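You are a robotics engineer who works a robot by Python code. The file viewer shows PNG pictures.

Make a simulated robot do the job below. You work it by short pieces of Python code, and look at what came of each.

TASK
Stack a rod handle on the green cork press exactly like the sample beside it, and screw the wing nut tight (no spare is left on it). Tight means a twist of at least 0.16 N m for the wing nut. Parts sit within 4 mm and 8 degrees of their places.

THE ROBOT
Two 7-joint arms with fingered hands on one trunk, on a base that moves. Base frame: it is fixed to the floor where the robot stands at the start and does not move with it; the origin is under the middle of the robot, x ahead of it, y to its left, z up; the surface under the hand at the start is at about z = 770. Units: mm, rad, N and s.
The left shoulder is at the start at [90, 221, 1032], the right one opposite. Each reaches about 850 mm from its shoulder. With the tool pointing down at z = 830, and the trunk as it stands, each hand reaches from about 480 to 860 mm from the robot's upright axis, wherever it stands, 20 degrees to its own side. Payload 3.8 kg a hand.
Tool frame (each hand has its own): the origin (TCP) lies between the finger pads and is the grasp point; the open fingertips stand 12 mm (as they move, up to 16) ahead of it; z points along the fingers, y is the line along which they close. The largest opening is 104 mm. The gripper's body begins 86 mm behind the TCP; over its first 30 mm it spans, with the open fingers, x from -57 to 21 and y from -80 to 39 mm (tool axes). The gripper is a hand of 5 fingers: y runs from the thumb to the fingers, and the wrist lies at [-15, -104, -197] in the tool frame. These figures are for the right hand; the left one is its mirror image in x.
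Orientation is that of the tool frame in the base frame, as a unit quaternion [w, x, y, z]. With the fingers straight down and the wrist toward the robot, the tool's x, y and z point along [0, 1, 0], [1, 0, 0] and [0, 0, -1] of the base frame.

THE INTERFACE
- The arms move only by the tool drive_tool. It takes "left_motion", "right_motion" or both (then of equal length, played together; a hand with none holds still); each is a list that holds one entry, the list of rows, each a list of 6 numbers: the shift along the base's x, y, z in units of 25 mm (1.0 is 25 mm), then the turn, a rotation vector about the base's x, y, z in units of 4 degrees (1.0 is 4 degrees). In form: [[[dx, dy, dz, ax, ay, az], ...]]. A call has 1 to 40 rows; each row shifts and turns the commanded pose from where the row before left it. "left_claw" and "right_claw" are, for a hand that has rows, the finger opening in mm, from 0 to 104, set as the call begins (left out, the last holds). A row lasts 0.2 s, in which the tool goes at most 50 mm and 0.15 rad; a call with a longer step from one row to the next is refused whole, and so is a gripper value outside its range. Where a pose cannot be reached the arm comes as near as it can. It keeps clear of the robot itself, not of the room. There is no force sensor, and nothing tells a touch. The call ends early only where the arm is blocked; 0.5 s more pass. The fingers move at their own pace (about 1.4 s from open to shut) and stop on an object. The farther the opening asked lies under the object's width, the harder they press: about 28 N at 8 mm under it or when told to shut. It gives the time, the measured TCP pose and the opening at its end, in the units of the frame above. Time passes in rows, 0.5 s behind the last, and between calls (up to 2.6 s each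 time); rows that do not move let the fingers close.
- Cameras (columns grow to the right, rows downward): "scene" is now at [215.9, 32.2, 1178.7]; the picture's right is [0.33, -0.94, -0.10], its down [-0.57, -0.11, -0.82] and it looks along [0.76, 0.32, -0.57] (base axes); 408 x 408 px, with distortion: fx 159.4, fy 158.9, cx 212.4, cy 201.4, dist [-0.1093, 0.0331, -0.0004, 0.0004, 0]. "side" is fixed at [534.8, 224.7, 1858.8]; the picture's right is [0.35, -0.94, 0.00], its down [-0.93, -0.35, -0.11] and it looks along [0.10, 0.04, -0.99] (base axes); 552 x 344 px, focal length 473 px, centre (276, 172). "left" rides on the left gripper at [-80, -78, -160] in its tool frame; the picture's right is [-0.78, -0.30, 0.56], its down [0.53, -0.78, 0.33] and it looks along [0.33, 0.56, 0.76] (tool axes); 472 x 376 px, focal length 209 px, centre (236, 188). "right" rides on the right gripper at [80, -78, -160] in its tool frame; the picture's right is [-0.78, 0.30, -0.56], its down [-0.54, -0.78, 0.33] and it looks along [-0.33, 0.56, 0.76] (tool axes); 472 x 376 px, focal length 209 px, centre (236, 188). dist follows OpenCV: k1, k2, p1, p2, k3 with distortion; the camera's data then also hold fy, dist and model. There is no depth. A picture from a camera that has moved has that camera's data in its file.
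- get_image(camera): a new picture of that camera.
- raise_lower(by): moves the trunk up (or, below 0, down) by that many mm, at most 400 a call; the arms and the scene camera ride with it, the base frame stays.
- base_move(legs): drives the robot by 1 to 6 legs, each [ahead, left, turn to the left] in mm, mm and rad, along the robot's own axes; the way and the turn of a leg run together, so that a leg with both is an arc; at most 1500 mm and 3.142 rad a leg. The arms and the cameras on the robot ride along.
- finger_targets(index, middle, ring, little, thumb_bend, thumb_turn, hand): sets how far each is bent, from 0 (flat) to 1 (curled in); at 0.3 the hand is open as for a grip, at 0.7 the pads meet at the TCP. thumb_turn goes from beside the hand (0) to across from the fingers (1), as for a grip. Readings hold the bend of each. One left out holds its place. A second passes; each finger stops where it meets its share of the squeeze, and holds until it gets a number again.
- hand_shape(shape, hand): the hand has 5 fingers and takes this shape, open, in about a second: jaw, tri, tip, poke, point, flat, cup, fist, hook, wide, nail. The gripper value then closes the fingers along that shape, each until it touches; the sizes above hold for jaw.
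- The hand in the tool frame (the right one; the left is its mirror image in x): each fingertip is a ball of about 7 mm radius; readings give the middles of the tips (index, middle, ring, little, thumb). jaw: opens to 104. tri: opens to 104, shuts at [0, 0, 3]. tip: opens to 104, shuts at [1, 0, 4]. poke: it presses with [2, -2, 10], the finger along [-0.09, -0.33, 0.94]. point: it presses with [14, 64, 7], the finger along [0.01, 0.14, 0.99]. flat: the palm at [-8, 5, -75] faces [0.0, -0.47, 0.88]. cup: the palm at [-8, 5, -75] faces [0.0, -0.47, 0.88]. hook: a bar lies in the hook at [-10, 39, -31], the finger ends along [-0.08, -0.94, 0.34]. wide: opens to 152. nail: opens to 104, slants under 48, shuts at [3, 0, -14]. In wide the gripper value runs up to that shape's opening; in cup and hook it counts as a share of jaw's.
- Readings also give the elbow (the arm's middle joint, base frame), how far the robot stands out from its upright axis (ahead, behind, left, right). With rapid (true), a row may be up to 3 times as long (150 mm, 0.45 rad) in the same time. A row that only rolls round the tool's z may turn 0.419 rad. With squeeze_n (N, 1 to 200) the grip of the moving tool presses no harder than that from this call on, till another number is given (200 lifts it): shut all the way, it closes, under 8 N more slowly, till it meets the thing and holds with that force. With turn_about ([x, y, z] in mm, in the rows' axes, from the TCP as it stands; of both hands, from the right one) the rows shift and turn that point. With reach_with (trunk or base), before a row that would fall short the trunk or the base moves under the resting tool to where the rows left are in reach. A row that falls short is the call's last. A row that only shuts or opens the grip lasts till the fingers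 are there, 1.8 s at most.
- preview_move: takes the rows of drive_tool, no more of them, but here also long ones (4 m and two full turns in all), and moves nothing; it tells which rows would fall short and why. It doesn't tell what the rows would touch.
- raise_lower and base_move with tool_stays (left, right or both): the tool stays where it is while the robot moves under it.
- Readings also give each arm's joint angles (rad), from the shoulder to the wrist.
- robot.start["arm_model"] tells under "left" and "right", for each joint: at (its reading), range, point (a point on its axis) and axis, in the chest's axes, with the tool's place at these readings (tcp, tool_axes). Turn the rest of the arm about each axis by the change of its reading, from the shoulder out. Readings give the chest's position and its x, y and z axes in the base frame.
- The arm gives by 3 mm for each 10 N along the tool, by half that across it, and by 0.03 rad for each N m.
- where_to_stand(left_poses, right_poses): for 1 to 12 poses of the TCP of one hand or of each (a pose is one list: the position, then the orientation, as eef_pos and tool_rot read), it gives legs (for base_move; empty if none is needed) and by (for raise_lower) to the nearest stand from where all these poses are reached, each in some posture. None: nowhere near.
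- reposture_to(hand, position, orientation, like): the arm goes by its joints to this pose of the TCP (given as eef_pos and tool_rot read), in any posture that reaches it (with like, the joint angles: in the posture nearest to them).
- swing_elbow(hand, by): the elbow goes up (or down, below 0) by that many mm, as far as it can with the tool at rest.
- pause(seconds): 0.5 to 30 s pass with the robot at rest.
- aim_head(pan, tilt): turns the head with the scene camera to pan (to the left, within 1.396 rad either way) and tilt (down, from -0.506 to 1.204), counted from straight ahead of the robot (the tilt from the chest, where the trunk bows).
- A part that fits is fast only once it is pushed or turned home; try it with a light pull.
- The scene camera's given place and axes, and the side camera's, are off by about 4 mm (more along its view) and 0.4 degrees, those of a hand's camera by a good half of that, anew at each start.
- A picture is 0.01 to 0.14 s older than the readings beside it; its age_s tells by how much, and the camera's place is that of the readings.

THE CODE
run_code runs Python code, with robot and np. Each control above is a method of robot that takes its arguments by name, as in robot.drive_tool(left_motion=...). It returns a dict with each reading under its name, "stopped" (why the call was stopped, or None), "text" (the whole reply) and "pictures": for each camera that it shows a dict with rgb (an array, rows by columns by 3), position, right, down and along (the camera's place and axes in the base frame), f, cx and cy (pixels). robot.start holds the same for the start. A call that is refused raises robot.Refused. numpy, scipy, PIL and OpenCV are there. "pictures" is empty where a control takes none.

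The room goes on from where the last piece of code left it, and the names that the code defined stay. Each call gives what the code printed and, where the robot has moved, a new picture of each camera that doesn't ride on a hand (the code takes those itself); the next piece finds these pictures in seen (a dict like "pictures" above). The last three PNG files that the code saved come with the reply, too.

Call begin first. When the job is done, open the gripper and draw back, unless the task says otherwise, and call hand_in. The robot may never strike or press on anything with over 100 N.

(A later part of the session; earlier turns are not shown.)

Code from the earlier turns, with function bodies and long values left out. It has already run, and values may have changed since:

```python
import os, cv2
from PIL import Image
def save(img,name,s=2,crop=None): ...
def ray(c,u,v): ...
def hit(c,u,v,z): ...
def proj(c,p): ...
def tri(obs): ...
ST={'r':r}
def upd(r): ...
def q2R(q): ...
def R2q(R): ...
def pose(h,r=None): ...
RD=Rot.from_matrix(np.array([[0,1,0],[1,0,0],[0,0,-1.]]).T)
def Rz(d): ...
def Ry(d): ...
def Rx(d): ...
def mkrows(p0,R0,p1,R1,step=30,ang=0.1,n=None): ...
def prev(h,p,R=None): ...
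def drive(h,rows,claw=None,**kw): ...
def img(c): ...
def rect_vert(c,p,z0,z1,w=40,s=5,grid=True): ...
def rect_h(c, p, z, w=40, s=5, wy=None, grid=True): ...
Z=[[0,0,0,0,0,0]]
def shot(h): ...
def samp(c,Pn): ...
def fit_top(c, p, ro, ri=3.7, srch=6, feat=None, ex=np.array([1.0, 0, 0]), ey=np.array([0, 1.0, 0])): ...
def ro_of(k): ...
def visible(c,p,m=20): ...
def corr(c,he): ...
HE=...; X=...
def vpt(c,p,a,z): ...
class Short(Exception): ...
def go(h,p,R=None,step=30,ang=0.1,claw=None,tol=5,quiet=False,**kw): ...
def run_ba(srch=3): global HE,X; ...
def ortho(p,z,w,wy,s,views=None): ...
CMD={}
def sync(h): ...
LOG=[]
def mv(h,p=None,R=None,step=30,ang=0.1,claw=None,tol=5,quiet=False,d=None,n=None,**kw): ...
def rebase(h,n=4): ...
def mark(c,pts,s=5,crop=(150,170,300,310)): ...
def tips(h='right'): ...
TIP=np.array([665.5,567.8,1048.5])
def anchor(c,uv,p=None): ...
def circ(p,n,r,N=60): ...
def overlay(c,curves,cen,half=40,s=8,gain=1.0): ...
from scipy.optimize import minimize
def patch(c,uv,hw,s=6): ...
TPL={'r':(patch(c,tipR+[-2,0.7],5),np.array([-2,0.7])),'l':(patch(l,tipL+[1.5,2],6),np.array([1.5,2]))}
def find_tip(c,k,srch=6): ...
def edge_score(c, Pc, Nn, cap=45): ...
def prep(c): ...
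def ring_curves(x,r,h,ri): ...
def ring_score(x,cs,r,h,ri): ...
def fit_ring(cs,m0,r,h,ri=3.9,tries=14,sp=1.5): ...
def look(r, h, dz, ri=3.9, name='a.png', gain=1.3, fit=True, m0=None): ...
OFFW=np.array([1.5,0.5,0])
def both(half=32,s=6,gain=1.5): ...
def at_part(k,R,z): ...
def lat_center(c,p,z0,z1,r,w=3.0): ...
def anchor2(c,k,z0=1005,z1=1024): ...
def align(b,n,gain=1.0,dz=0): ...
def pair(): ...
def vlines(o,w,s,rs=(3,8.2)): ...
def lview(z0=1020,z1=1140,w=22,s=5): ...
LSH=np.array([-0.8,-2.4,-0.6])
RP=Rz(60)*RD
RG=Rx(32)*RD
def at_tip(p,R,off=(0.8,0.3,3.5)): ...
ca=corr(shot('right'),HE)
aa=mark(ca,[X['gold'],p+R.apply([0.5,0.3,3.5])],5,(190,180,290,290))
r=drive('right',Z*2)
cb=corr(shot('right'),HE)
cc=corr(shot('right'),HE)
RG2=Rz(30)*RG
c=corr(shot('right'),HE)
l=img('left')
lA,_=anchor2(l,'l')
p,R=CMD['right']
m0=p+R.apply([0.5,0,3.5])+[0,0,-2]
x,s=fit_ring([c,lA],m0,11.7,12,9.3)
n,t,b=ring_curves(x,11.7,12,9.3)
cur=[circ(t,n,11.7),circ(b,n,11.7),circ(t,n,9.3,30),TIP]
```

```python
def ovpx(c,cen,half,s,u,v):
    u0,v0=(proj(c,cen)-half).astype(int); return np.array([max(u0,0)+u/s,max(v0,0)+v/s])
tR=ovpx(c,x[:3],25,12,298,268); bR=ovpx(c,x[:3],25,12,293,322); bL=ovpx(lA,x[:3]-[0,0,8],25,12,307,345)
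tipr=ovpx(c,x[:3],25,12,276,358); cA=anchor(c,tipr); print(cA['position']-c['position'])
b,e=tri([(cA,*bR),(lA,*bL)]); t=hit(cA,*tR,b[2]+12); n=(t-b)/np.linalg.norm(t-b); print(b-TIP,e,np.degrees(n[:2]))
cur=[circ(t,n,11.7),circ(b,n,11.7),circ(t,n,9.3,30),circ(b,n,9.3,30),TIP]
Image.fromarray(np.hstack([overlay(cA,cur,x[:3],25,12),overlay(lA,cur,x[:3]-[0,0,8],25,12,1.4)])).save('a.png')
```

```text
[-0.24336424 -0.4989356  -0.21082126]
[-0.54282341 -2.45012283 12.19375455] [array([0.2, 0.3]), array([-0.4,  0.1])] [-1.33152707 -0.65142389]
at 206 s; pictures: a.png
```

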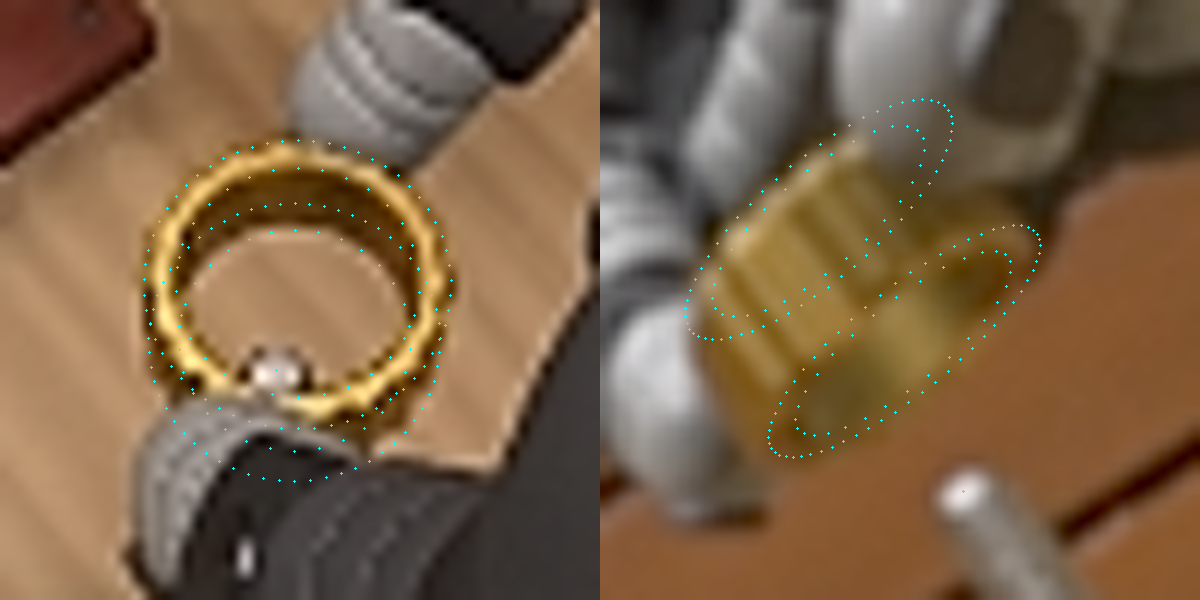

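```python
GB=b-CMD['right'][0]
mv('right',d=[0.5,2.4,0])
mv('right',d=[0,0,-50],step=10); c1=corr(shot('right'),HE); s1=img('scene')
save(s1,'b.png',5,(100,90,260,260))
Image.fromarray(overlay(c1,[],CMD['right'][0],45,6)).save('a.png')
```

```text
right cmd [ 666.5  567.6 1072.5] err [-1.2 -0.5 -1.2] ang [-0.   0.2 -0.3] w 20.2
right cmd [ 666.5  567.6 1022.5] err [-0.7  0.8 -0.2] ang [-0.   0.1 -0.3] w 20.2
at 207 s; pictures: scene, side, b.png, a.png
```

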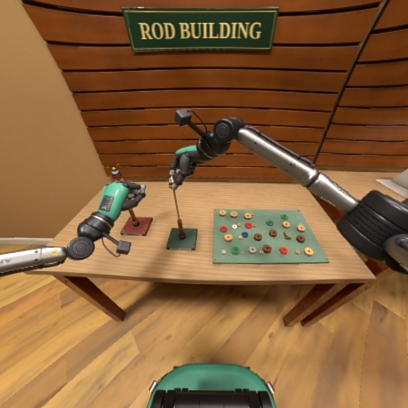

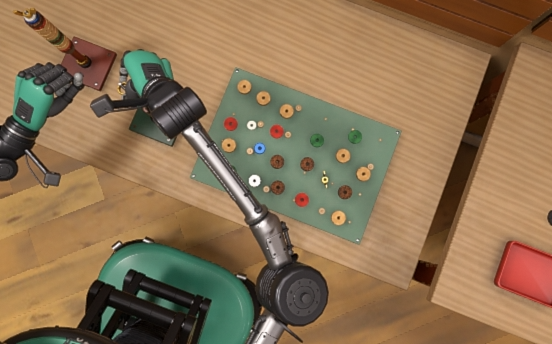

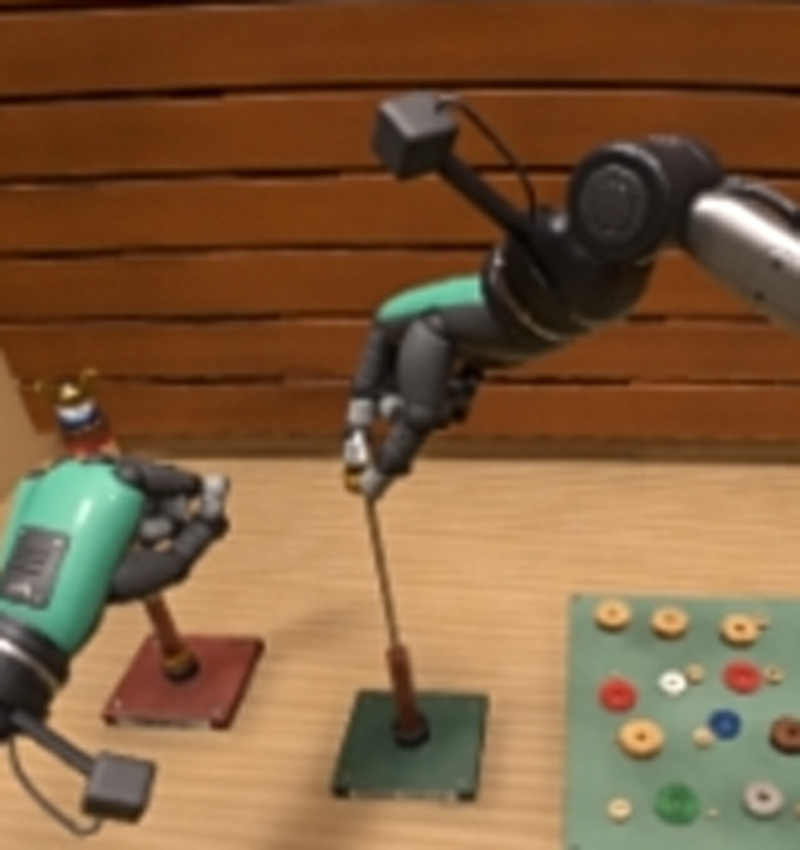

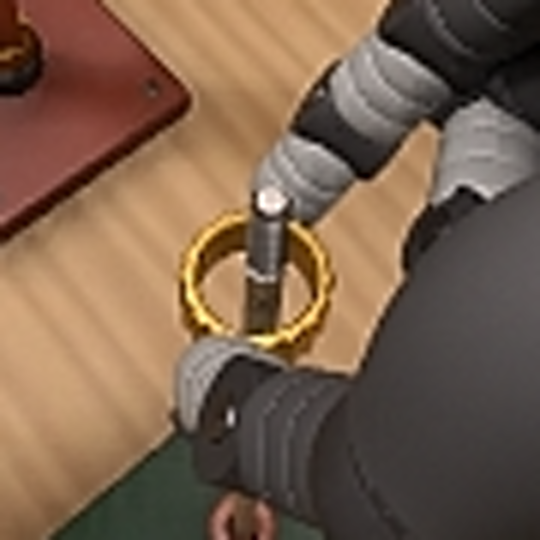

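```python
LHOME=CMD['left']
prev('left',CMD['left'][0]-[0,0,110])
mv('left',d=[0,0,-110],step=20)
mv('right',d=[0,0,-70],step=12)
mv('right',d=[0,0,-60],step=10)
c=corr(shot('right'),HE); l=img('left'); l=dict(l); l['position']=l['position']+LSH
Image.fromarray(np.hstack([vlines(rect_vert(x,TIP,830,930,22,8),22,8) for x in (c,l)])).save('a.png')
Image.fromarray(overlay(c,[],CMD['right'][0],30,10)).save('b.png')
```

```text
every row is in reach
left fingertips at the last pose, as now bent (base frame): [[616.0, 684.0, 900.0], [620.0, 698.0, 898.0], [618.0, 715.0, 898.0], [617.0, 728.0, 899.0], [655.0, 659.0, 905.0]]
left cmd [670.4 676.2 878.9] err [ 0.4 -1.1  0.7] ang [-0.  -0.1  0.2] w 96.1
right cmd [666.5 567.6 952.5] err [-0.5 -0.3 -0. ] ang [-0.1  0.2 -0.4] w 20.2
right cmd [666.5 567.6 892.5] err [-0.6  0.2 -1.1] ang [-0.   0.2 -0.3] w 20.2
at 212 s; pictures: scene, side, a.png, b.png
```

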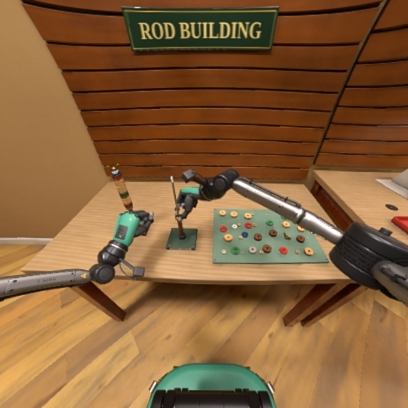

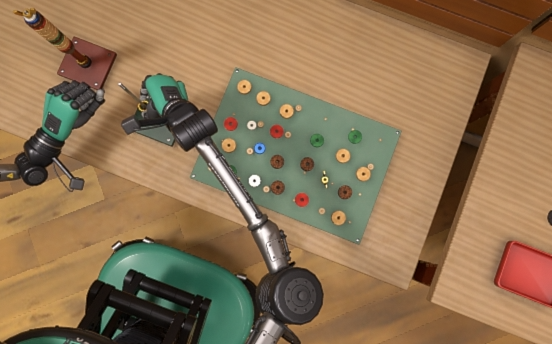

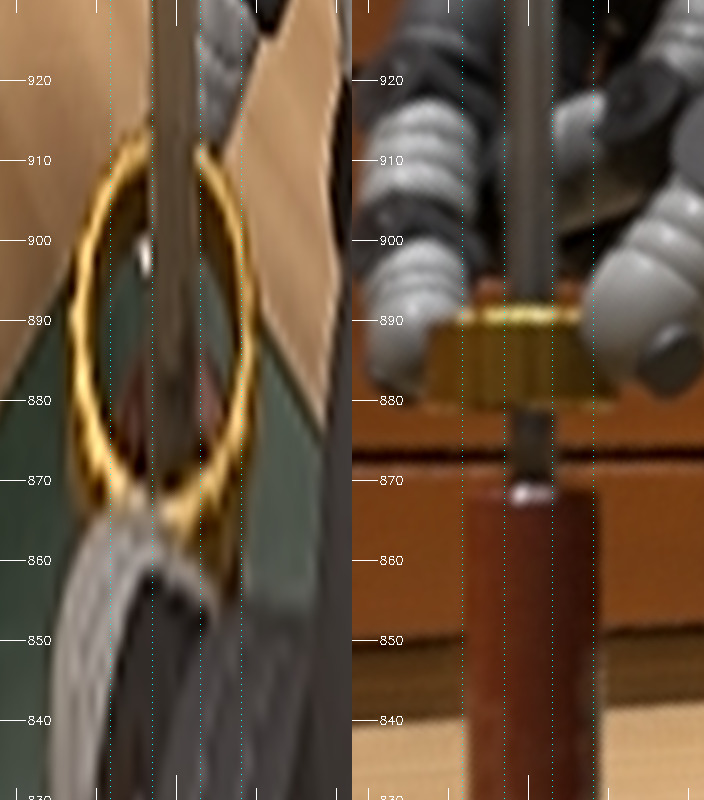

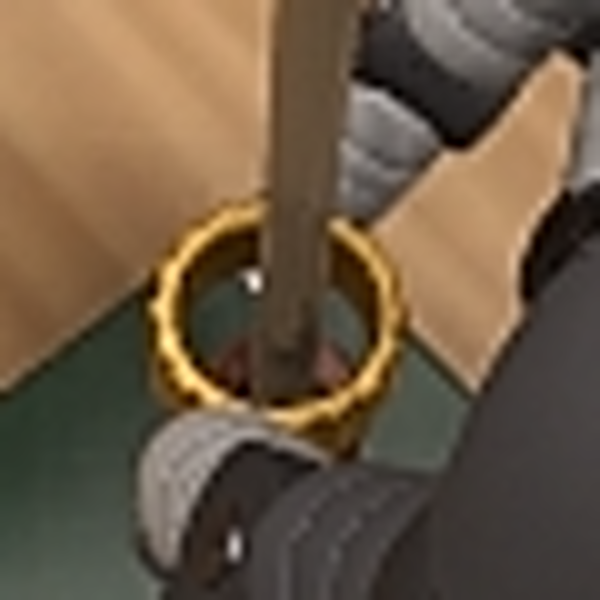

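```python
mv('right',d=[-0.55,-1.4,-6],step=3); o=[lview(820,920,22,7)]
mv('right',d=[0,0,-9],step=2); o.append(lview(820,920,22,7))
Image.fromarray(np.hstack(o)).save('a.png')
```

```text
right cmd [666.  566.2 886.5] err [-0.9 -1.3 -0.7] ang [-0.1  0.2 -0.4] w 20.2
right cmd [666.  566.2 877.5] err [-1.3  0.2 -0.5] ang [-0.   0.2 -0.3] w 20.4
at 214 s; pictures: scene, side, a.png
```

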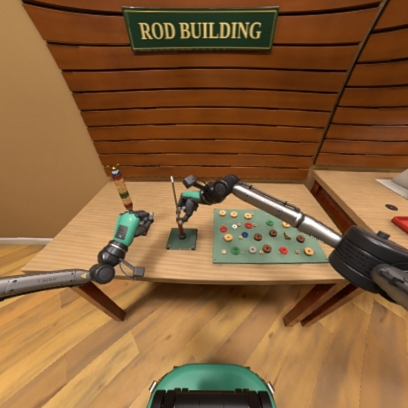

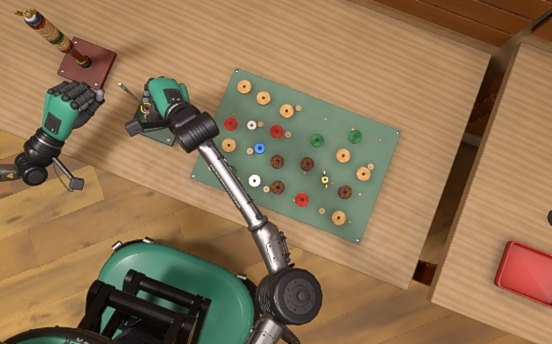

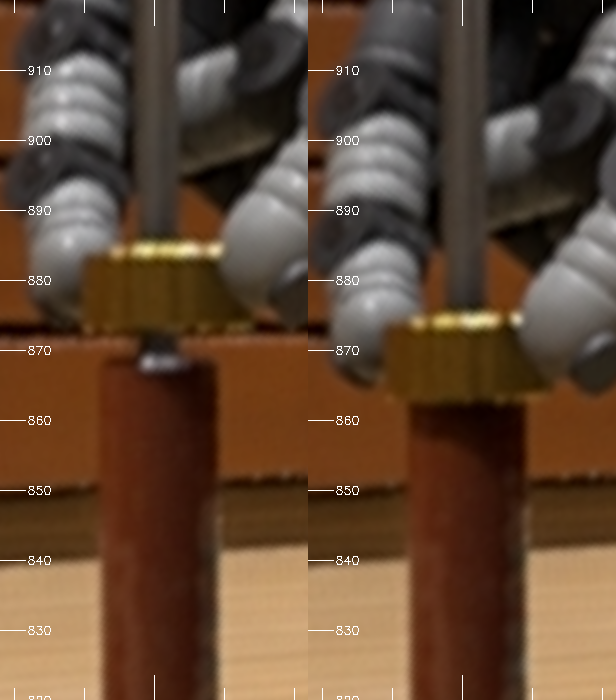

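```python
mv('right',d=[0,0,-60],step=6); o=[lview(770,880,22,6)]
drive('right',Z,42)
mv('right',d=[30,-52,10],step=15); o.append(lview(770,880,22,6))
mv('right',d=[0,-80,60],step=25)
Image.fromarray(np.hstack(o)).save('a.png'); save(img('left'),'b.png',3)
```

```text
right cmd [666.  566.2 817.5] err [-1.   0.9 -0.5] ang [-0.   0.2 -0.3] w 20.4
right cmd [696.  514.2 827.5] err [-1.7 -0.4 -0.4] ang [-0.   0.2 -0.3] w 42.9
right cmd [696.  434.2 887.5] err [-1.8 -2.2 -0.2] ang [-0.   0.1 -0.4] w 42.9
at 221 s; pictures: scene, side, a.png, b.png
```

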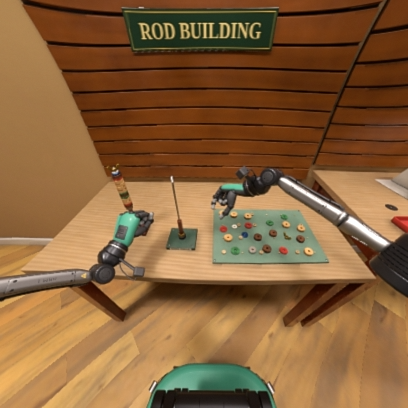

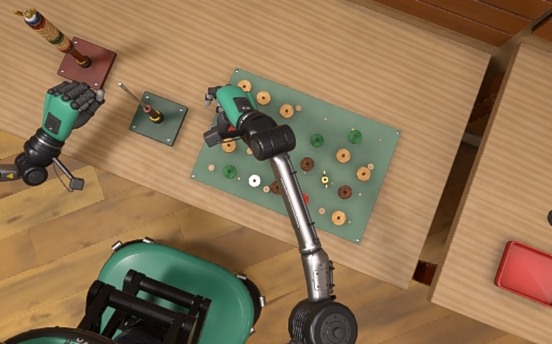

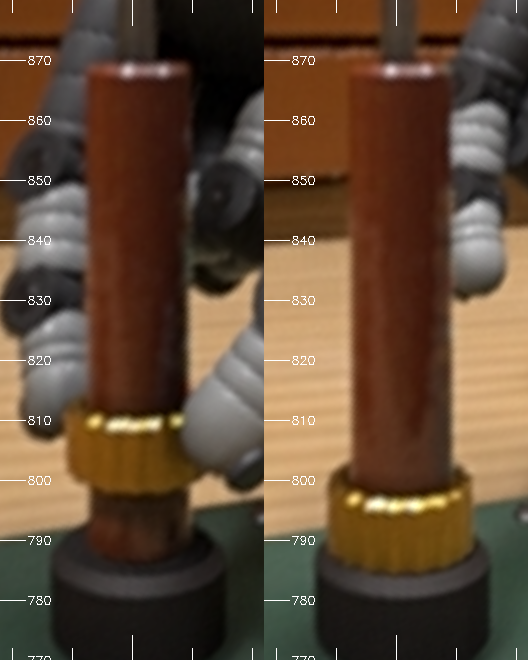

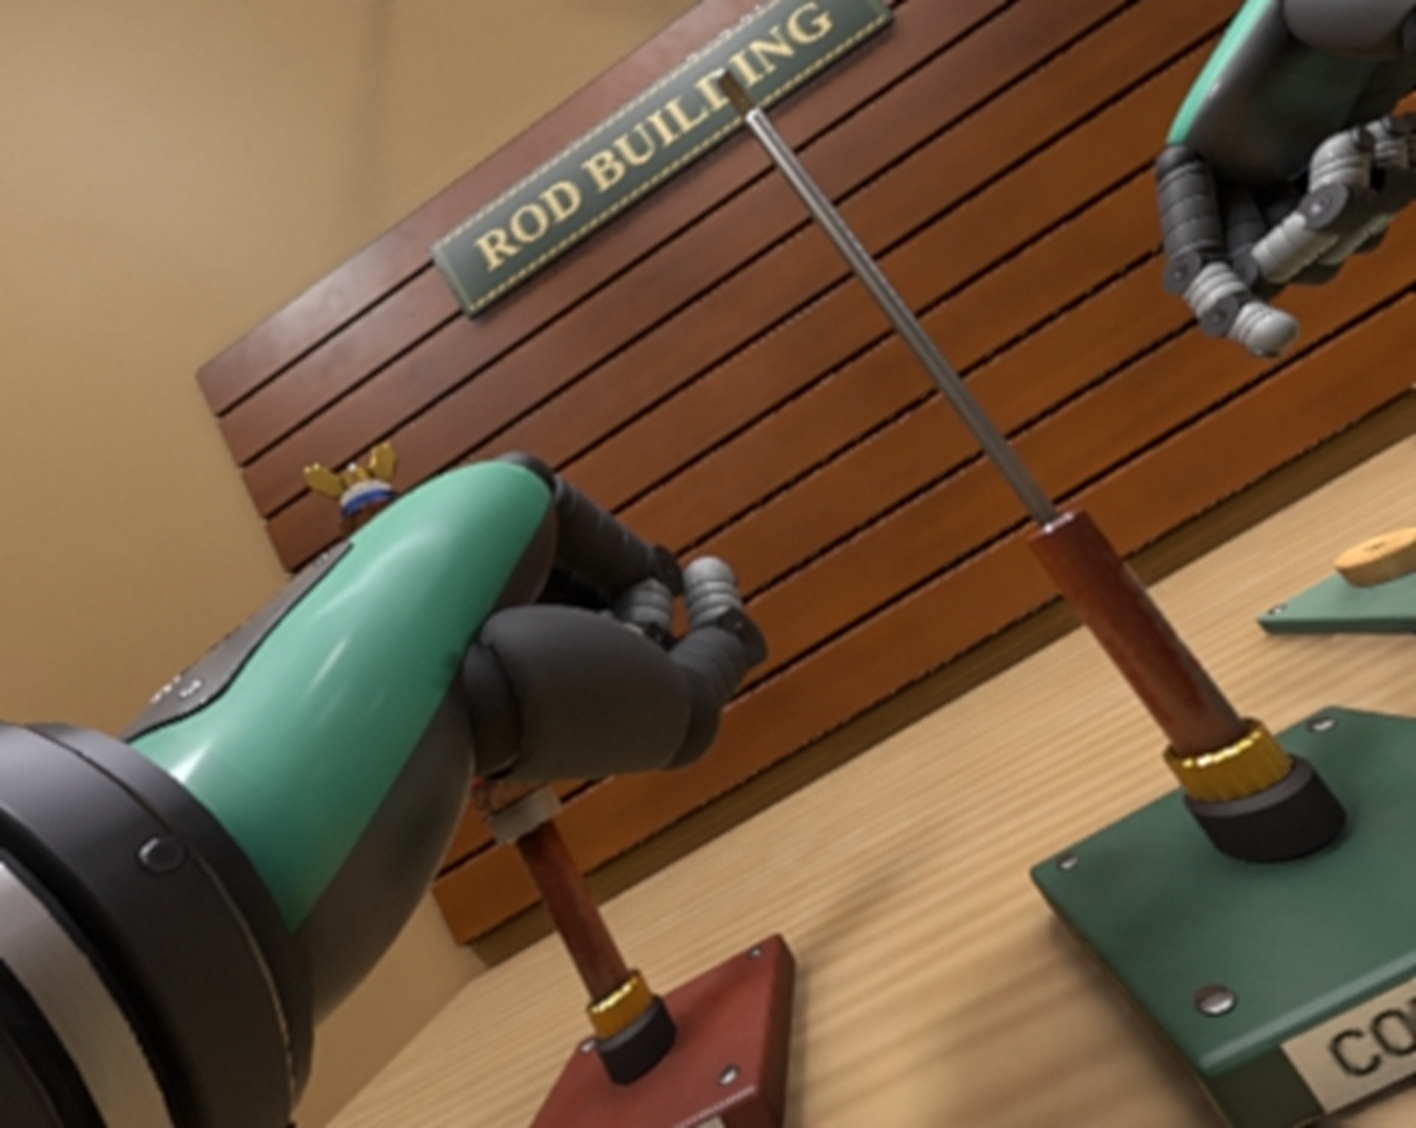

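```python
mv('left',*LHOME,step=25)
mv('right',[680,350,930],Rz(20)*RD)
upd(robot.hand_shape(shape='tri',hand='right'))
RAD=dict(hood=13.7,blue=12.5,white=11,nut=22); HGT=dict(hood=13,blue=7,white=6)
rad=lambda k: RAD.get(k,16); hgt=lambda k: HGT.get(k,6.5 if k[0] in 'rg' else 13)
left_on=set(X)-{'black','barrel','gold'}
big=[(801,270),(734,339),(733,271),(666,340),(597,273),(600,409),(595,137),(730,67)]
small=[(799,201.5),(798,134),(798,65),(734,405),(667,408),(663.5,204),(663,136.5),(662,69),(598,341),(596,206),(594.5,70),(802,406),(801,338),(732,203),(731,135),(665,272)]
def obstacles(k):
    O=[(x,y,7.5) for x,y in big]+[(x,y,3) for x,y in small if np.hypot(x-X[k][0],y-X[k][1])>8]
    return O+[(X[j][0],X[j][1],rad(j)) for j in left_on if j!=k]
def clearance(k,yaw,op):
    R=Rz(yaw)*RD; r=rad(k); p=np.r_[X[k][:2],0]-R.apply([0.2,1.6,0]); pts=[]
    for t in np.linspace(r+5,op/2+7+3,6):
        pts+=[(9,t,0),(-8.7,t,0),(0,-t,0)]
    Pn=p+R.apply(pts); O=np.array(obstacles(k))
    return (np.linalg.norm(Pn[:,None,:2]-O[None,:,:2],axis=2)-O[None,:,2]-7.5).min()
for k in ['hood','b1','b2','b3','b4','r1','r2','r3','g1','g3','c1','c2','c3','c4','c5','c6','c7','blue','white']:
    print(k,[int(clearance(k,y,2*rad(k)+11)) for y in range(-90,91,15)])
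```

```text
left cmd [670.4 676.2 988.9] err [-0.1 -0.9  1.5] ang [0. 0. 0.] w 96.1
right cmd [680. 350. 930.] err [-1.7 -0.2 -0.5] ang [-0.1 -0.2 -0.4] w 42.9
hood [-10, -7, 0, 4, 9, 14, 16, 13, 8, 1, -6, -12, -6]
b1 [2, 9, 14, 15, 13, 14, 7, 3, 3, 1, 0, 2, 0]
b2 [-2, -8, -14, -7, -1, 4, 4, 5, 5, 5, 0, -5, -10]
b3 [-6, -3, 3, 7, 2, -3, -8, -5, 0, -2, -8, -8, -3]
b4 [-6, 0, -6, -1, 5, 5, 3, 4, 2, -3, -6, -4, -6]
r1 [0, 2, 0, -2, -7, -7, -1, -7, -7, -2, 3, 8, 1]
r2 [-7, -11, -11, -5, -1, -1, -1, -2, 1, 3, -3, -6, -13]
r3 [-2, -6, -5, -1, 3, 8, 10, 13, 8, 4, 0, -5, -8]
g1 [-9, -5, 0, 5, 11, 9, 5, 6, 6, 2, -4, -9, -2]
g3 [8, 12, 12, 8, 1, -2, -5, -6, -3, -4, -6, -4, 0]
c1 [-1, 0, 4, 11, 17, 22, 25, 23, 16, 7, 0, -3, -2]
c2 [-6, -4, -2, -6, -5, -1, 3, 7, 7, 1, -1, 0, -1]
c3 [-5, -12, -10, -9, -12, -6, -4, 0, 7, 7, 7, 8, 2]
c4 [-3, 1, 4, 9, 6, 0, -3, -1, -3, -8, -6, -1, -6]
c5 [7, 10, 8, 2, 0, 1, 0, 0, 6, 10, 5, 5, 9]
c6 [1, -4, -9, -14, -7, -10, -12, -7, -1, 3, 7, 7, 7]
c7 [-7, -7, -6, 0, 4, 5, 6, 5, 5, 3, -3, -5, -10]
blue [0, -6, -12, -11, -5, 0, 4, 7, 9, 4, 0, -4, -9]
white [-14, -10, -7, -12, -12, -8, -3, 0, 4, 7, 2, -1, -6]
at 225 s; pictures: scene, side
```

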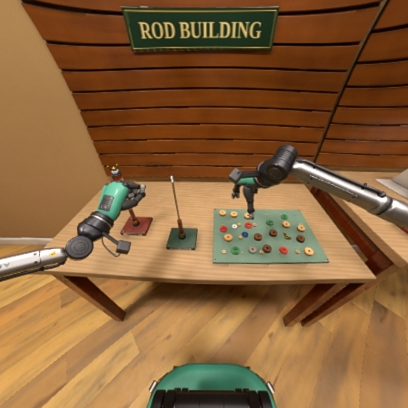

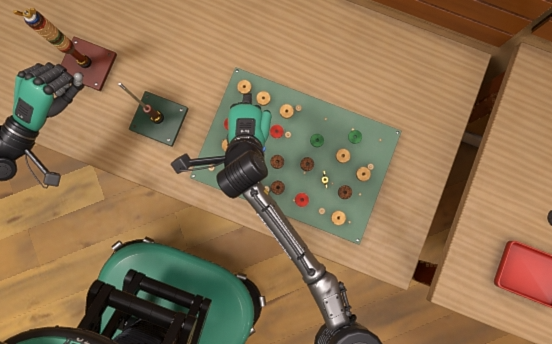

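```python
tip60=np.array([100+514/5,190+222/5]); TPL['r']=(patch(TPL['r60'],tip60+[-2,0.7],5),np.array([-2,0.7]))
def best_yaw(k,op):
    def sc(y):
        cam=X[k][:2]+Rz(y).apply([-78,80,0])[:2]
        if np.linalg.norm(cam-TIP[:2])<85: return -99
        return min(clearance(k,y,op),7)-abs(y-15)/60
    return max(range(-70,76,5),key=sc)
def pick(k,zt=783.0,sq=7,yaw=None,extra=11):
    op=2*rad(k)+extra; yaw=best_yaw(k,op) if yaw is None else yaw; R=Rz(yaw)*RD
    print(k,'yaw',yaw,'clear',round(clearance(k,yaw,op),1))
    mv('right',at_part(k,R,880),R,claw=op,quiet=True,step=35)
    mv('right',at_part(k,R,830),R,step=20,quiet=True)
    c0=img('right'); 
    mv('right',at_part(k,R,803),R,step=14,quiet=True)
    c1=corr(shot('right'),HE)
    e=np.mean([l[1] for l in LOG[-3:]],0)
    mv('right',at_part(k,R,zt)-e,R,step=5,quiet=True); e2=LOG[-1][1]-e
    ca=corr(shot('right'),HE)
    drive('right',Z,0,squeeze_n=sq); drive('right',Z*2)
    cb=corr(shot('right'),HE)
    mv('right',d=[0,0,16],step=5,quiet=True); mv('right',d=[0,0,70],step=20,quiet=True)
    cc=corr(shot('right'),HE); ft=np.array(ST['r']['right_fingertips'])
    print('bias',e.round(1),'last',e2.round(1),'w',ST['r']['right_width'],'tips',ft[[0,1,4]].tolist())
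    ST['pk']=np.hstack([mark(c1,[X[k]],4,(185,185,275,285))]+[mark(x,[],4,(195,180,285,280)) for x in (ca,cb,cc)])
    ST['dz']=770+hgt(k)/2-zt
    w=ft[:2,1].mean()-ft[4,1]-14
    if abs(w-(2*rad(k)-3))>4.5: Image.fromarray(ST['pk']).save('a.png'); raise Short('grip width %.1f'%w)
    left_on.discard(k)
PRE=np.array([664.5,566.0,1092.])
def to_pre():
    mv('right',[650,430,1090],Rz(45)*RD,step=35,quiet=True)
    mv('right',PRE+[0,-20,8],RP,step=30,quiet=True)
    mv('right',PRE,RP,step=12,quiet=True)
def fit_ring(cs,m0,r,h,ri=3.9,tries=8,sp=1.2):
    for c in cs: prep(c)
    rng=np.random.default_rng(0); best=None
    f=lambda x:-ring_score(x,cs,r,h,ri)+3*(x[3]**2+x[4]**2)+15*np.sum((x[:3]-m0)**2)
    for i in range(tries):
        x0=np.r_[m0,0,0]+(rng.normal(size=5)*[sp,sp,sp,3,3] if i else 0)
        o=minimize(f,x0,method='Nelder-Mead',options=dict(initial_simplex=x0+np.vstack([np.zeros(5),np.diag([1,1,1,4,4])]),xatol=0.03,fatol=0.5,maxfev=400))
        if best is None or o.fun<best.fun: best=o
    return best.x,-best.fun
def look(k,ri=3.8,gain=1.2):
    r,h=rad(k)-0.3,hgt(k)-0.5
    cA,lA=pair(); p,R=CMD['right']
    m0=p+R.apply([0.2,1.6,0])+[0,0,ST['dz']]+OFFW
    x,s=fit_ring([cA,lA],m0,r,h,ri); n,t,b=ring_curves(x,r,h,ri)
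    print(' ring',x.round(1),'score',int(s),'bottom-tip',(b-TIP).round(1),'vs prior',(x[:3]-m0).round(1))
    cur=[circ(t,n,r,40),circ(b,n,r,40),circ(t,n,ri,12),circ(b,n,ri,12),TIP]
    mid=(x[:3]+TIP)/2+[0,0,6]
    ST['ov']=np.hstack([overlay(cA,cur[:3]+[TIP],mid,36,10,gain),overlay(lA,cur[:2]+cur[3:],mid,36,10,gain)])
    return x,b,n
OFFW=np.array([0.8,0.,0])
pick('hood'); to_pre(); x,b,n=look('hood')
Image.fromarray(ST['pk']).save('a.png'); Image.fromarray(ST['ov']).save('b.png')
```

```text
hood yaw 15 clear 13.6
bias [-2.   0.9 -0.9] last [ 1.  -0.5 -0.5] w 20.8 tips [[8.7, 17.5, 3.9], [-8.6, 18.0, 2.6], [-0.3, -17.8, 3.0]]
(0.91, -0.17, 5.8) (0.98, -0.3, 4.9) [ 2.4 -1.4  1.1] [-0.9 -3.1 -1. ]
 ring [ 665.1  567.3 1084.9   -2.6   -0.6] score 7679 bottom-tip [-0.2 -0.4 30.1] vs prior [-0.9 -0.1 -0.6]
at 238 s; pictures: scene, side, a.png, b.png
```

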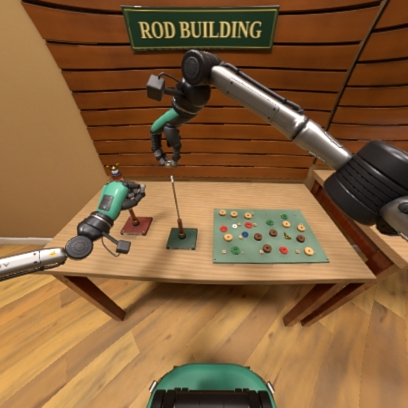

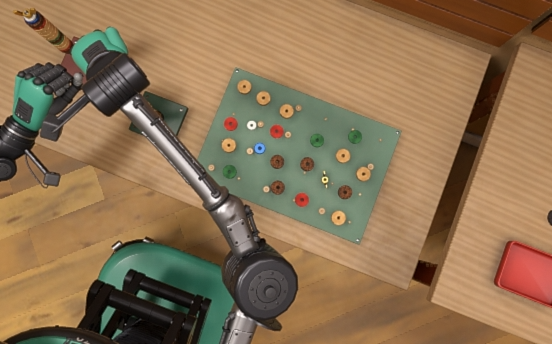

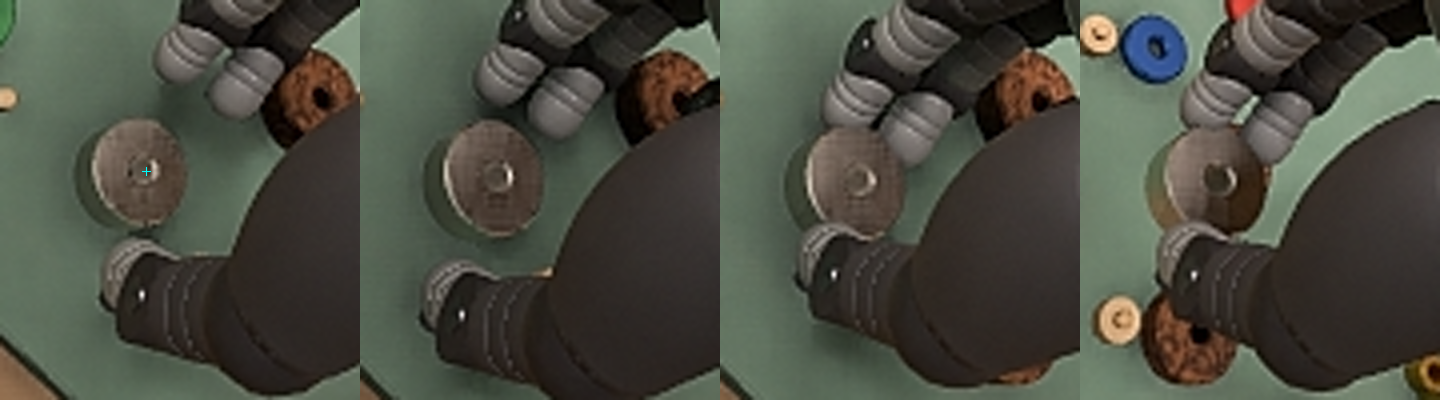

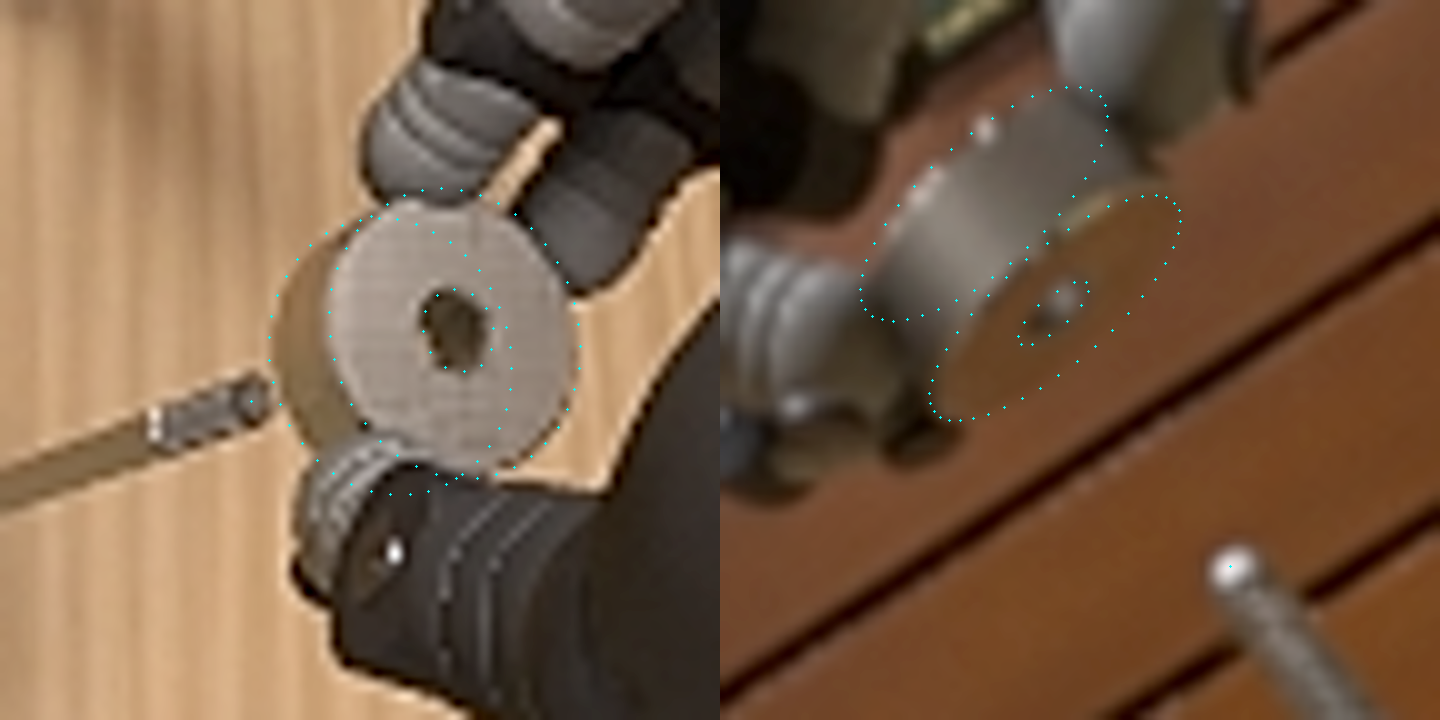

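```python
def ring_shift(c0,c1):
    # shift of the held ring in the right picture (the camera rides with the hand)
    uv=ST['ruv']; T=patch(c0,uv,ST['rhw'],3); I=patch(c1,uv,ST['rhw']+5,3)
    m=cv2.matchTemplate(I,T,cv2.TM_CCOEFF_NORMED); _,s,_,loc=cv2.minMaxLoc(m)
    return np.array(loc)/3-5,s
def insert(k,x,b,n,depth=6):
    tilt=np.degrees(np.linalg.norm(n[:2]))
    ST['ruv']=proj(ST['cA'],x[:3]+[0,0,hgt(k)/2]); ST['rhw']=int(rad(k)*0.8)
    gap=b[2]-TIP[2]
    align(b,n,gain=0.7 if tilt>3.5 else 0,dz=-(gap-9))
    mv('right',d=[0,0,-6],step=3,quiet=True); c0=img('right'); z0=np.mean([l[1] for l in LOG[-3:]],0); v0=both(26,6)
    mv('right',d=[0,0,-3-depth],step=1.5,quiet=True); c1=img('right'); v1=both(26,6)
    sh,s=ring_shift(c0,c1); e=LOG[-1][1]-z0
    print(' shift px',sh.round(1),round(s,2),'arm give',e.round(1))
    ST['ins']=[v0,v1]
    return np.linalg.norm(sh)<1.6 and s>0.8 and e[2]<2.2
ok=insert('hood',x,b,n); print(ok)
Image.fromarray(np.hstack(ST['ins'])).save('a.png')
```

```text
right cmd [ 664.7  566.4 1070.9] err [-1.3  0.1  0. ] ang [-0.3 -0.1 -0.4] w 20.4
 shift px [-0.3 -0.3] 0.94 arm give [-0.1 -0.5  0.1]
True
at 241 s; pictures: scene, side, a.png
```

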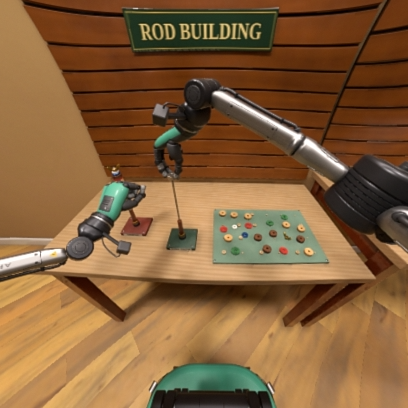

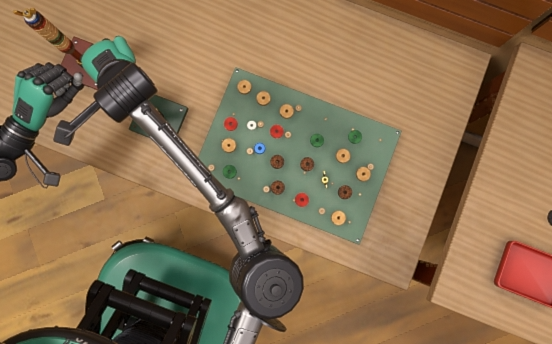

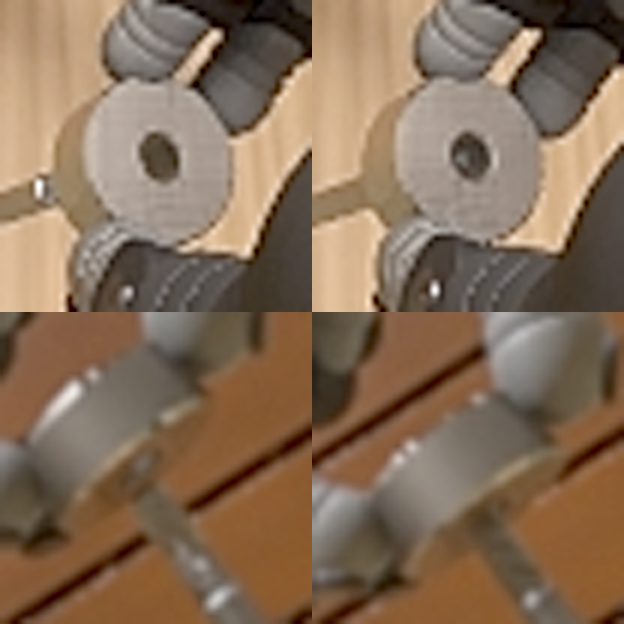

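```python
STK={'top':869.}
def finish(k,down=48):
    p,R=CMD['right']; bottom=TIP[2]-6
    down=min(down,bottom-STK['top']-3)
    mv('right',d=[0,0,-down],step=4,quiet=True); ST['ins'].append(both(26,6))
    drive('right',Z,2*rad(k)+12)
    mv('right',np.r_[p[:2],1095],step=20,quiet=True)
    STK['top']+=hgt(k)
    ST['stk']=lview(860,1060,30,3.12)
def sheet(name):
    Image.fromarray(np.hstack(ST['ins']+[ST['stk'][:624]])).save(name)
finish('hood'); sheet('a.png')
mv('right',[650,430,1090],Rz(45)*RD,quiet=True)
pick('b1'); to_pre(); x,b,n=look('b1')
Image.fromarray(np.vstack([ST['pk'],ST['ov']])).save('b.png')
```

```text
b1 yaw 0 clear 7.3
bias [-1.6  0.7 -1.5] last [-0.3 -0.4  1.4] w 25.6 tips [[9.0, 20.1, 4.1], [-8.8, 18.1, 4.5], [0.1, -20.8, 3.0]]
(0.62, -0.17, 5.7) (0.97, -0.3, 5.0) [ 5.8 -0.3  2.9] [-0.8 -3.  -1. ]
 ring [ 665.7  567.6 1087.1    1.8    1.2] score 8324 bottom-tip [ 0.  -0.3 32.4] vs prior [-0.2  0.1  1.6]
at 264 s; pictures: scene, side, a.png, b.png
```

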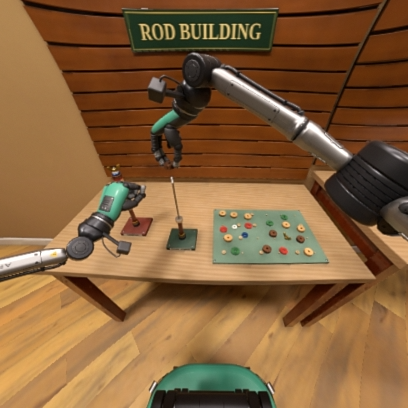

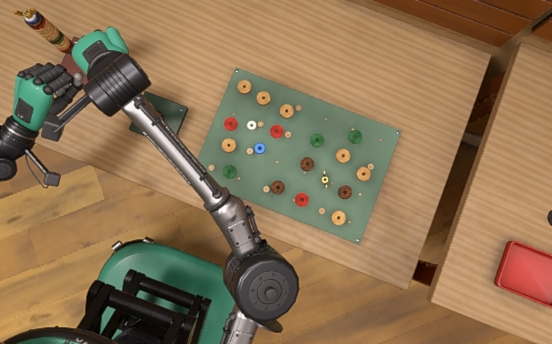

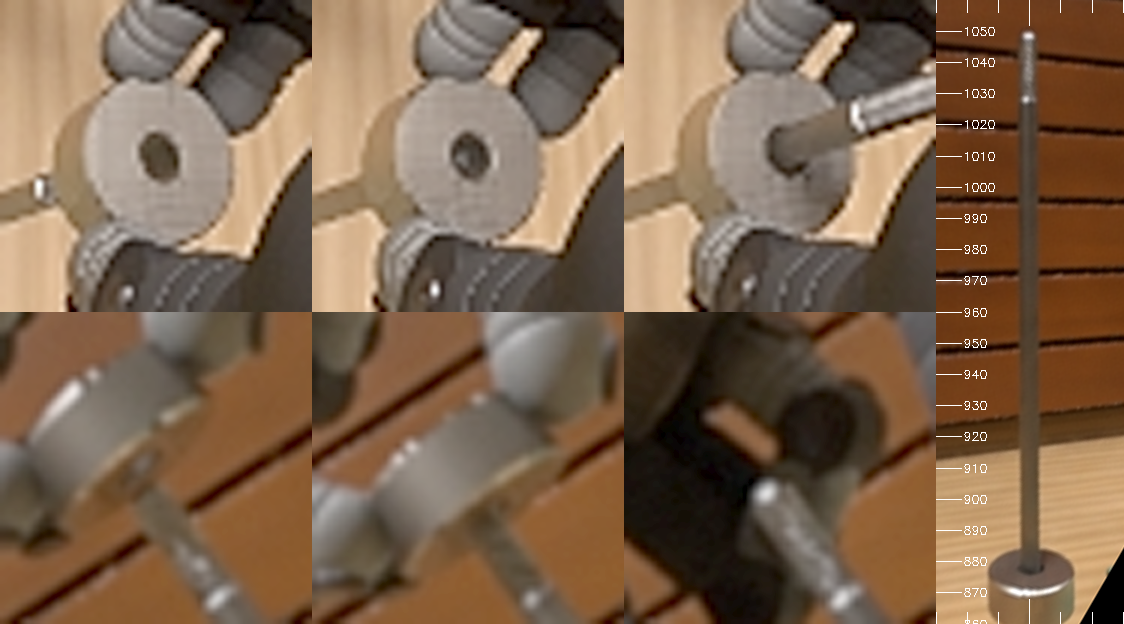

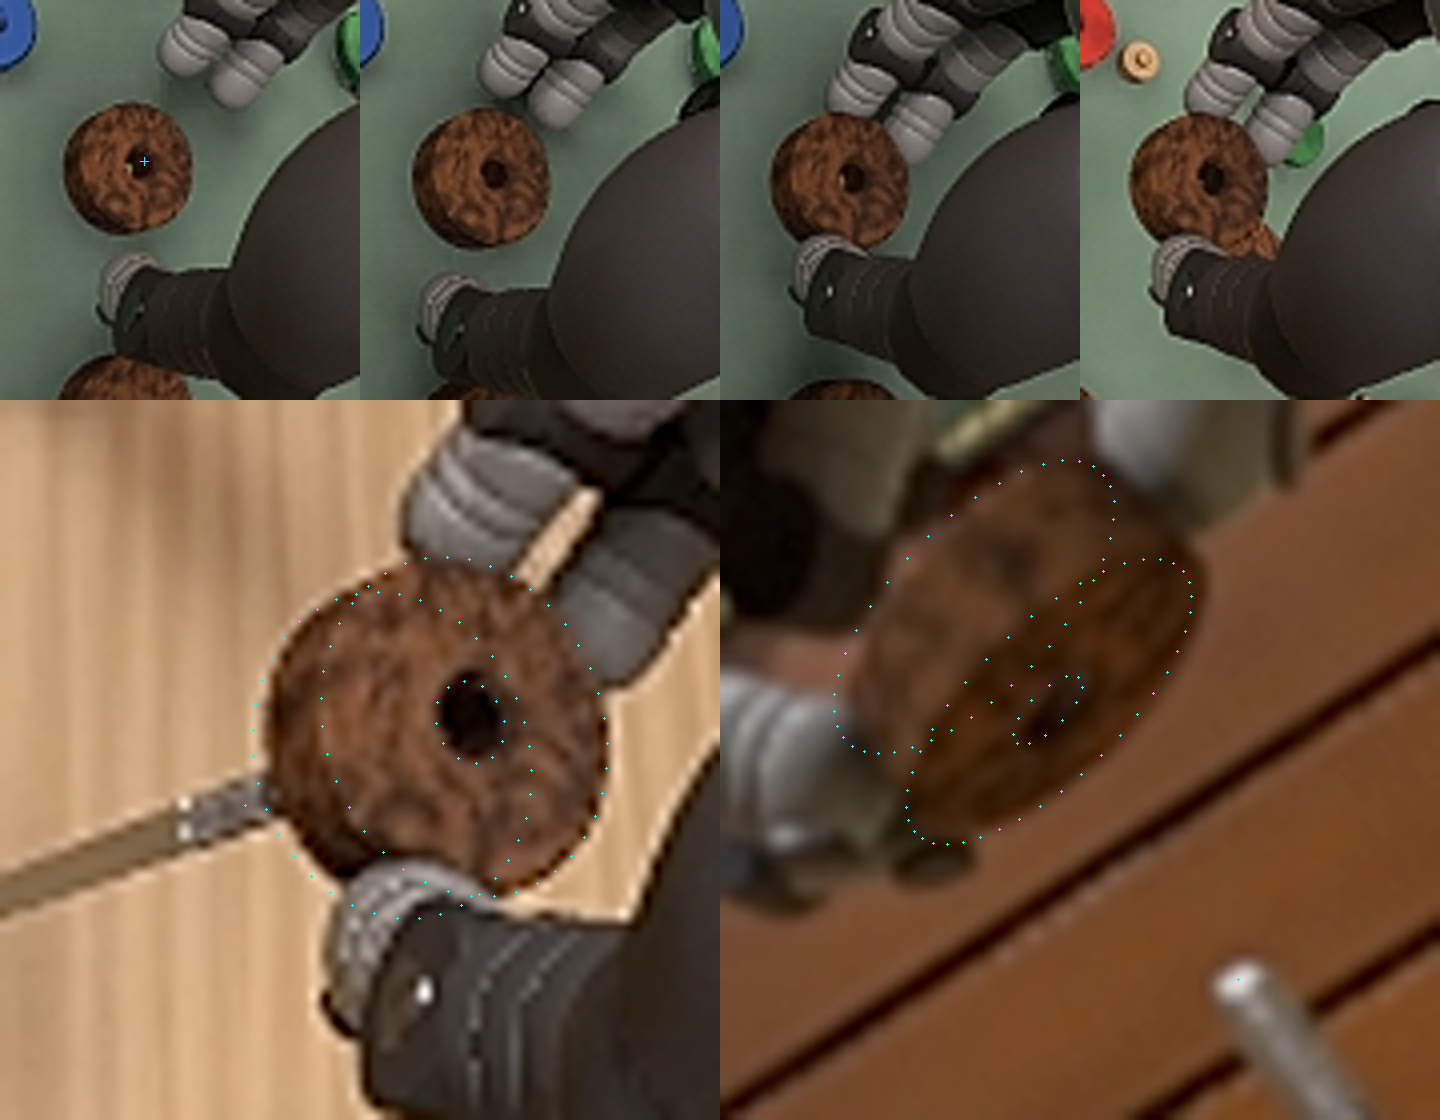

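```python
PRE=np.array([664.5,566.0,1102.])
mv('right',PRE,RP); x,b,n=look('b1')
Image.fromarray(ST['ov']).save('b.png')
```

```text
right cmd [ 664.5  566.  1102. ] err [-1.8 -0.3 -1.1] ang [ 0.2 -0.1 -0.3] w 23.8
(0.96, -0.2, 5.9) (0.96, -0.3, 4.8) [3.  0.3 1.6] [-0.9 -2.9 -0.8]
 ring [ 662.6  567.9 1095.9   -0.1   -1.9] score 8812 bottom-tip [-2.9  0.3 41.2] vs prior [-3.3  0.4  0.4]
at 264 s; pictures: scene, side, b.png
```

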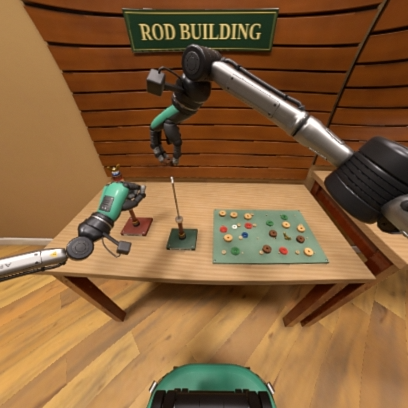

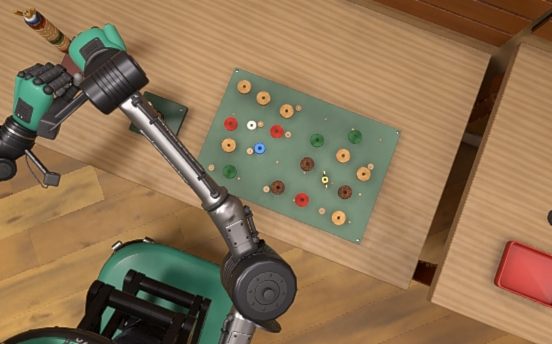

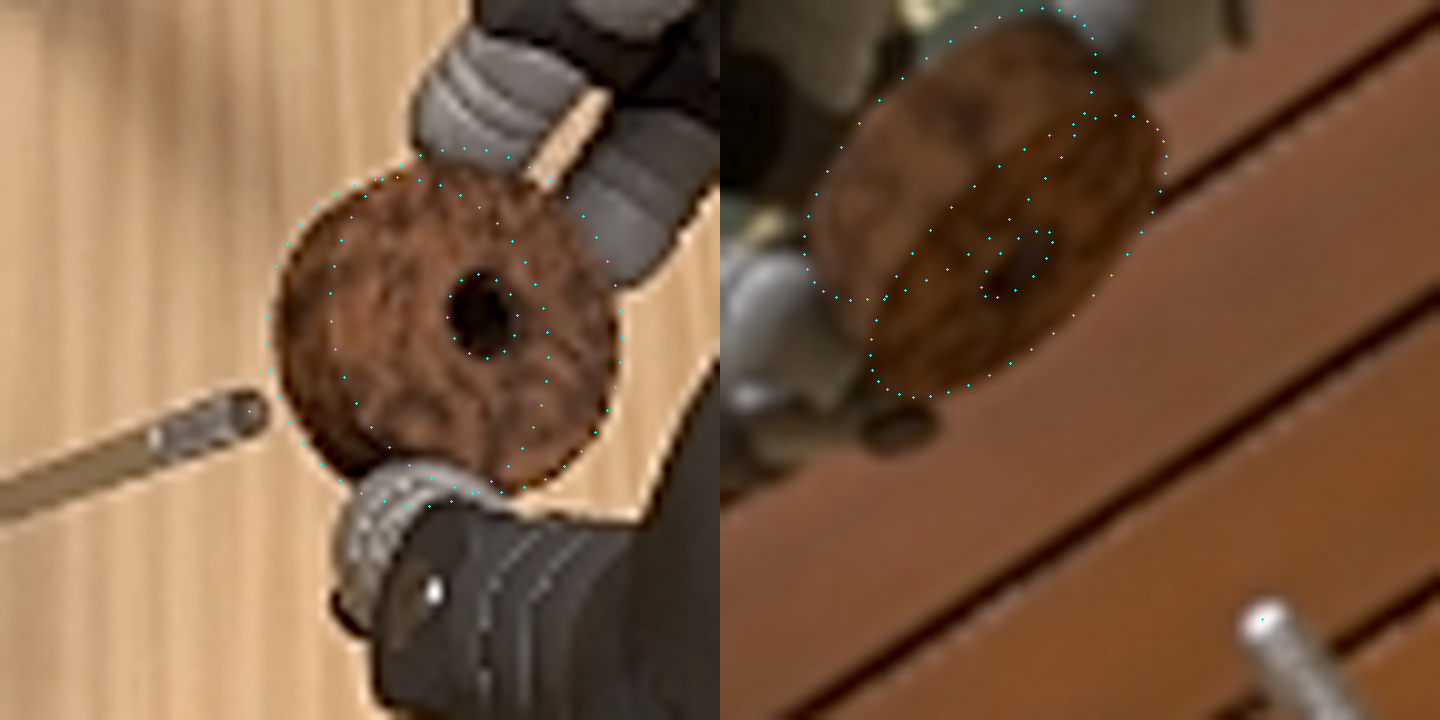

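```python
def centre(k,maxit=3):
    global OFFW
    for i in range(maxit):
        x,b,n=look(k)
        p,R=CMD['right']; OFFW=x[:3]-(p+R.apply([0.2,1.6,0])+[0,0,ST['dz']])
        tilt=np.degrees(np.linalg.norm(n[:2]))
        if np.linalg.norm((b-TIP)[:2])<0.8 and tilt<3.5 and i>0: break
        if i<maxit-1: align(b,n,gain=0.7 if tilt>3.5 else 0)
    OFFW=np.array([0.,0,0])
    return x,b,n
align(b,n,0); OFFW=np.array([-2.,0,0]); x,b,n=look('b1'); Image.fromarray(ST['ov']).save('b.png')
if np.linalg.norm((b-TIP)[:2])<1:
    ok=insert('b1',x,b,n); print(ok)
    if ok: finish('b1'); sheet('a.png')
    else: Image.fromarray(np.hstack(ST['ins'])).save('a.png')
```

```text
right cmd [ 667.4  565.7 1102. ] err [-1.9  0.5 -1. ] ang [ 0.3  0.1 -0.2] w 23.8
(0.93, -0.12, 6.0) (0.97, -0.3, 4.9) [ 2.  -0.8  0.9] [-0.9 -3.2 -1. ]
 ring [ 665.6  566.9 1095.6   -0.2   -1.6] score 9050 bottom-tip [ 0.1 -0.7 40.8] vs prior [-0.4 -0.3  0.1]
right cmd [ 667.3  566.4 1070.2] err [-2.5  0.4  0.1] ang [ 0.2 -0.1 -0.2] w 23.9
 shift px [0. 0.] 0.94 arm give [-0.9  0.6  0.5]
True
at 274 s; pictures: scene, side, b.png, a.png
```

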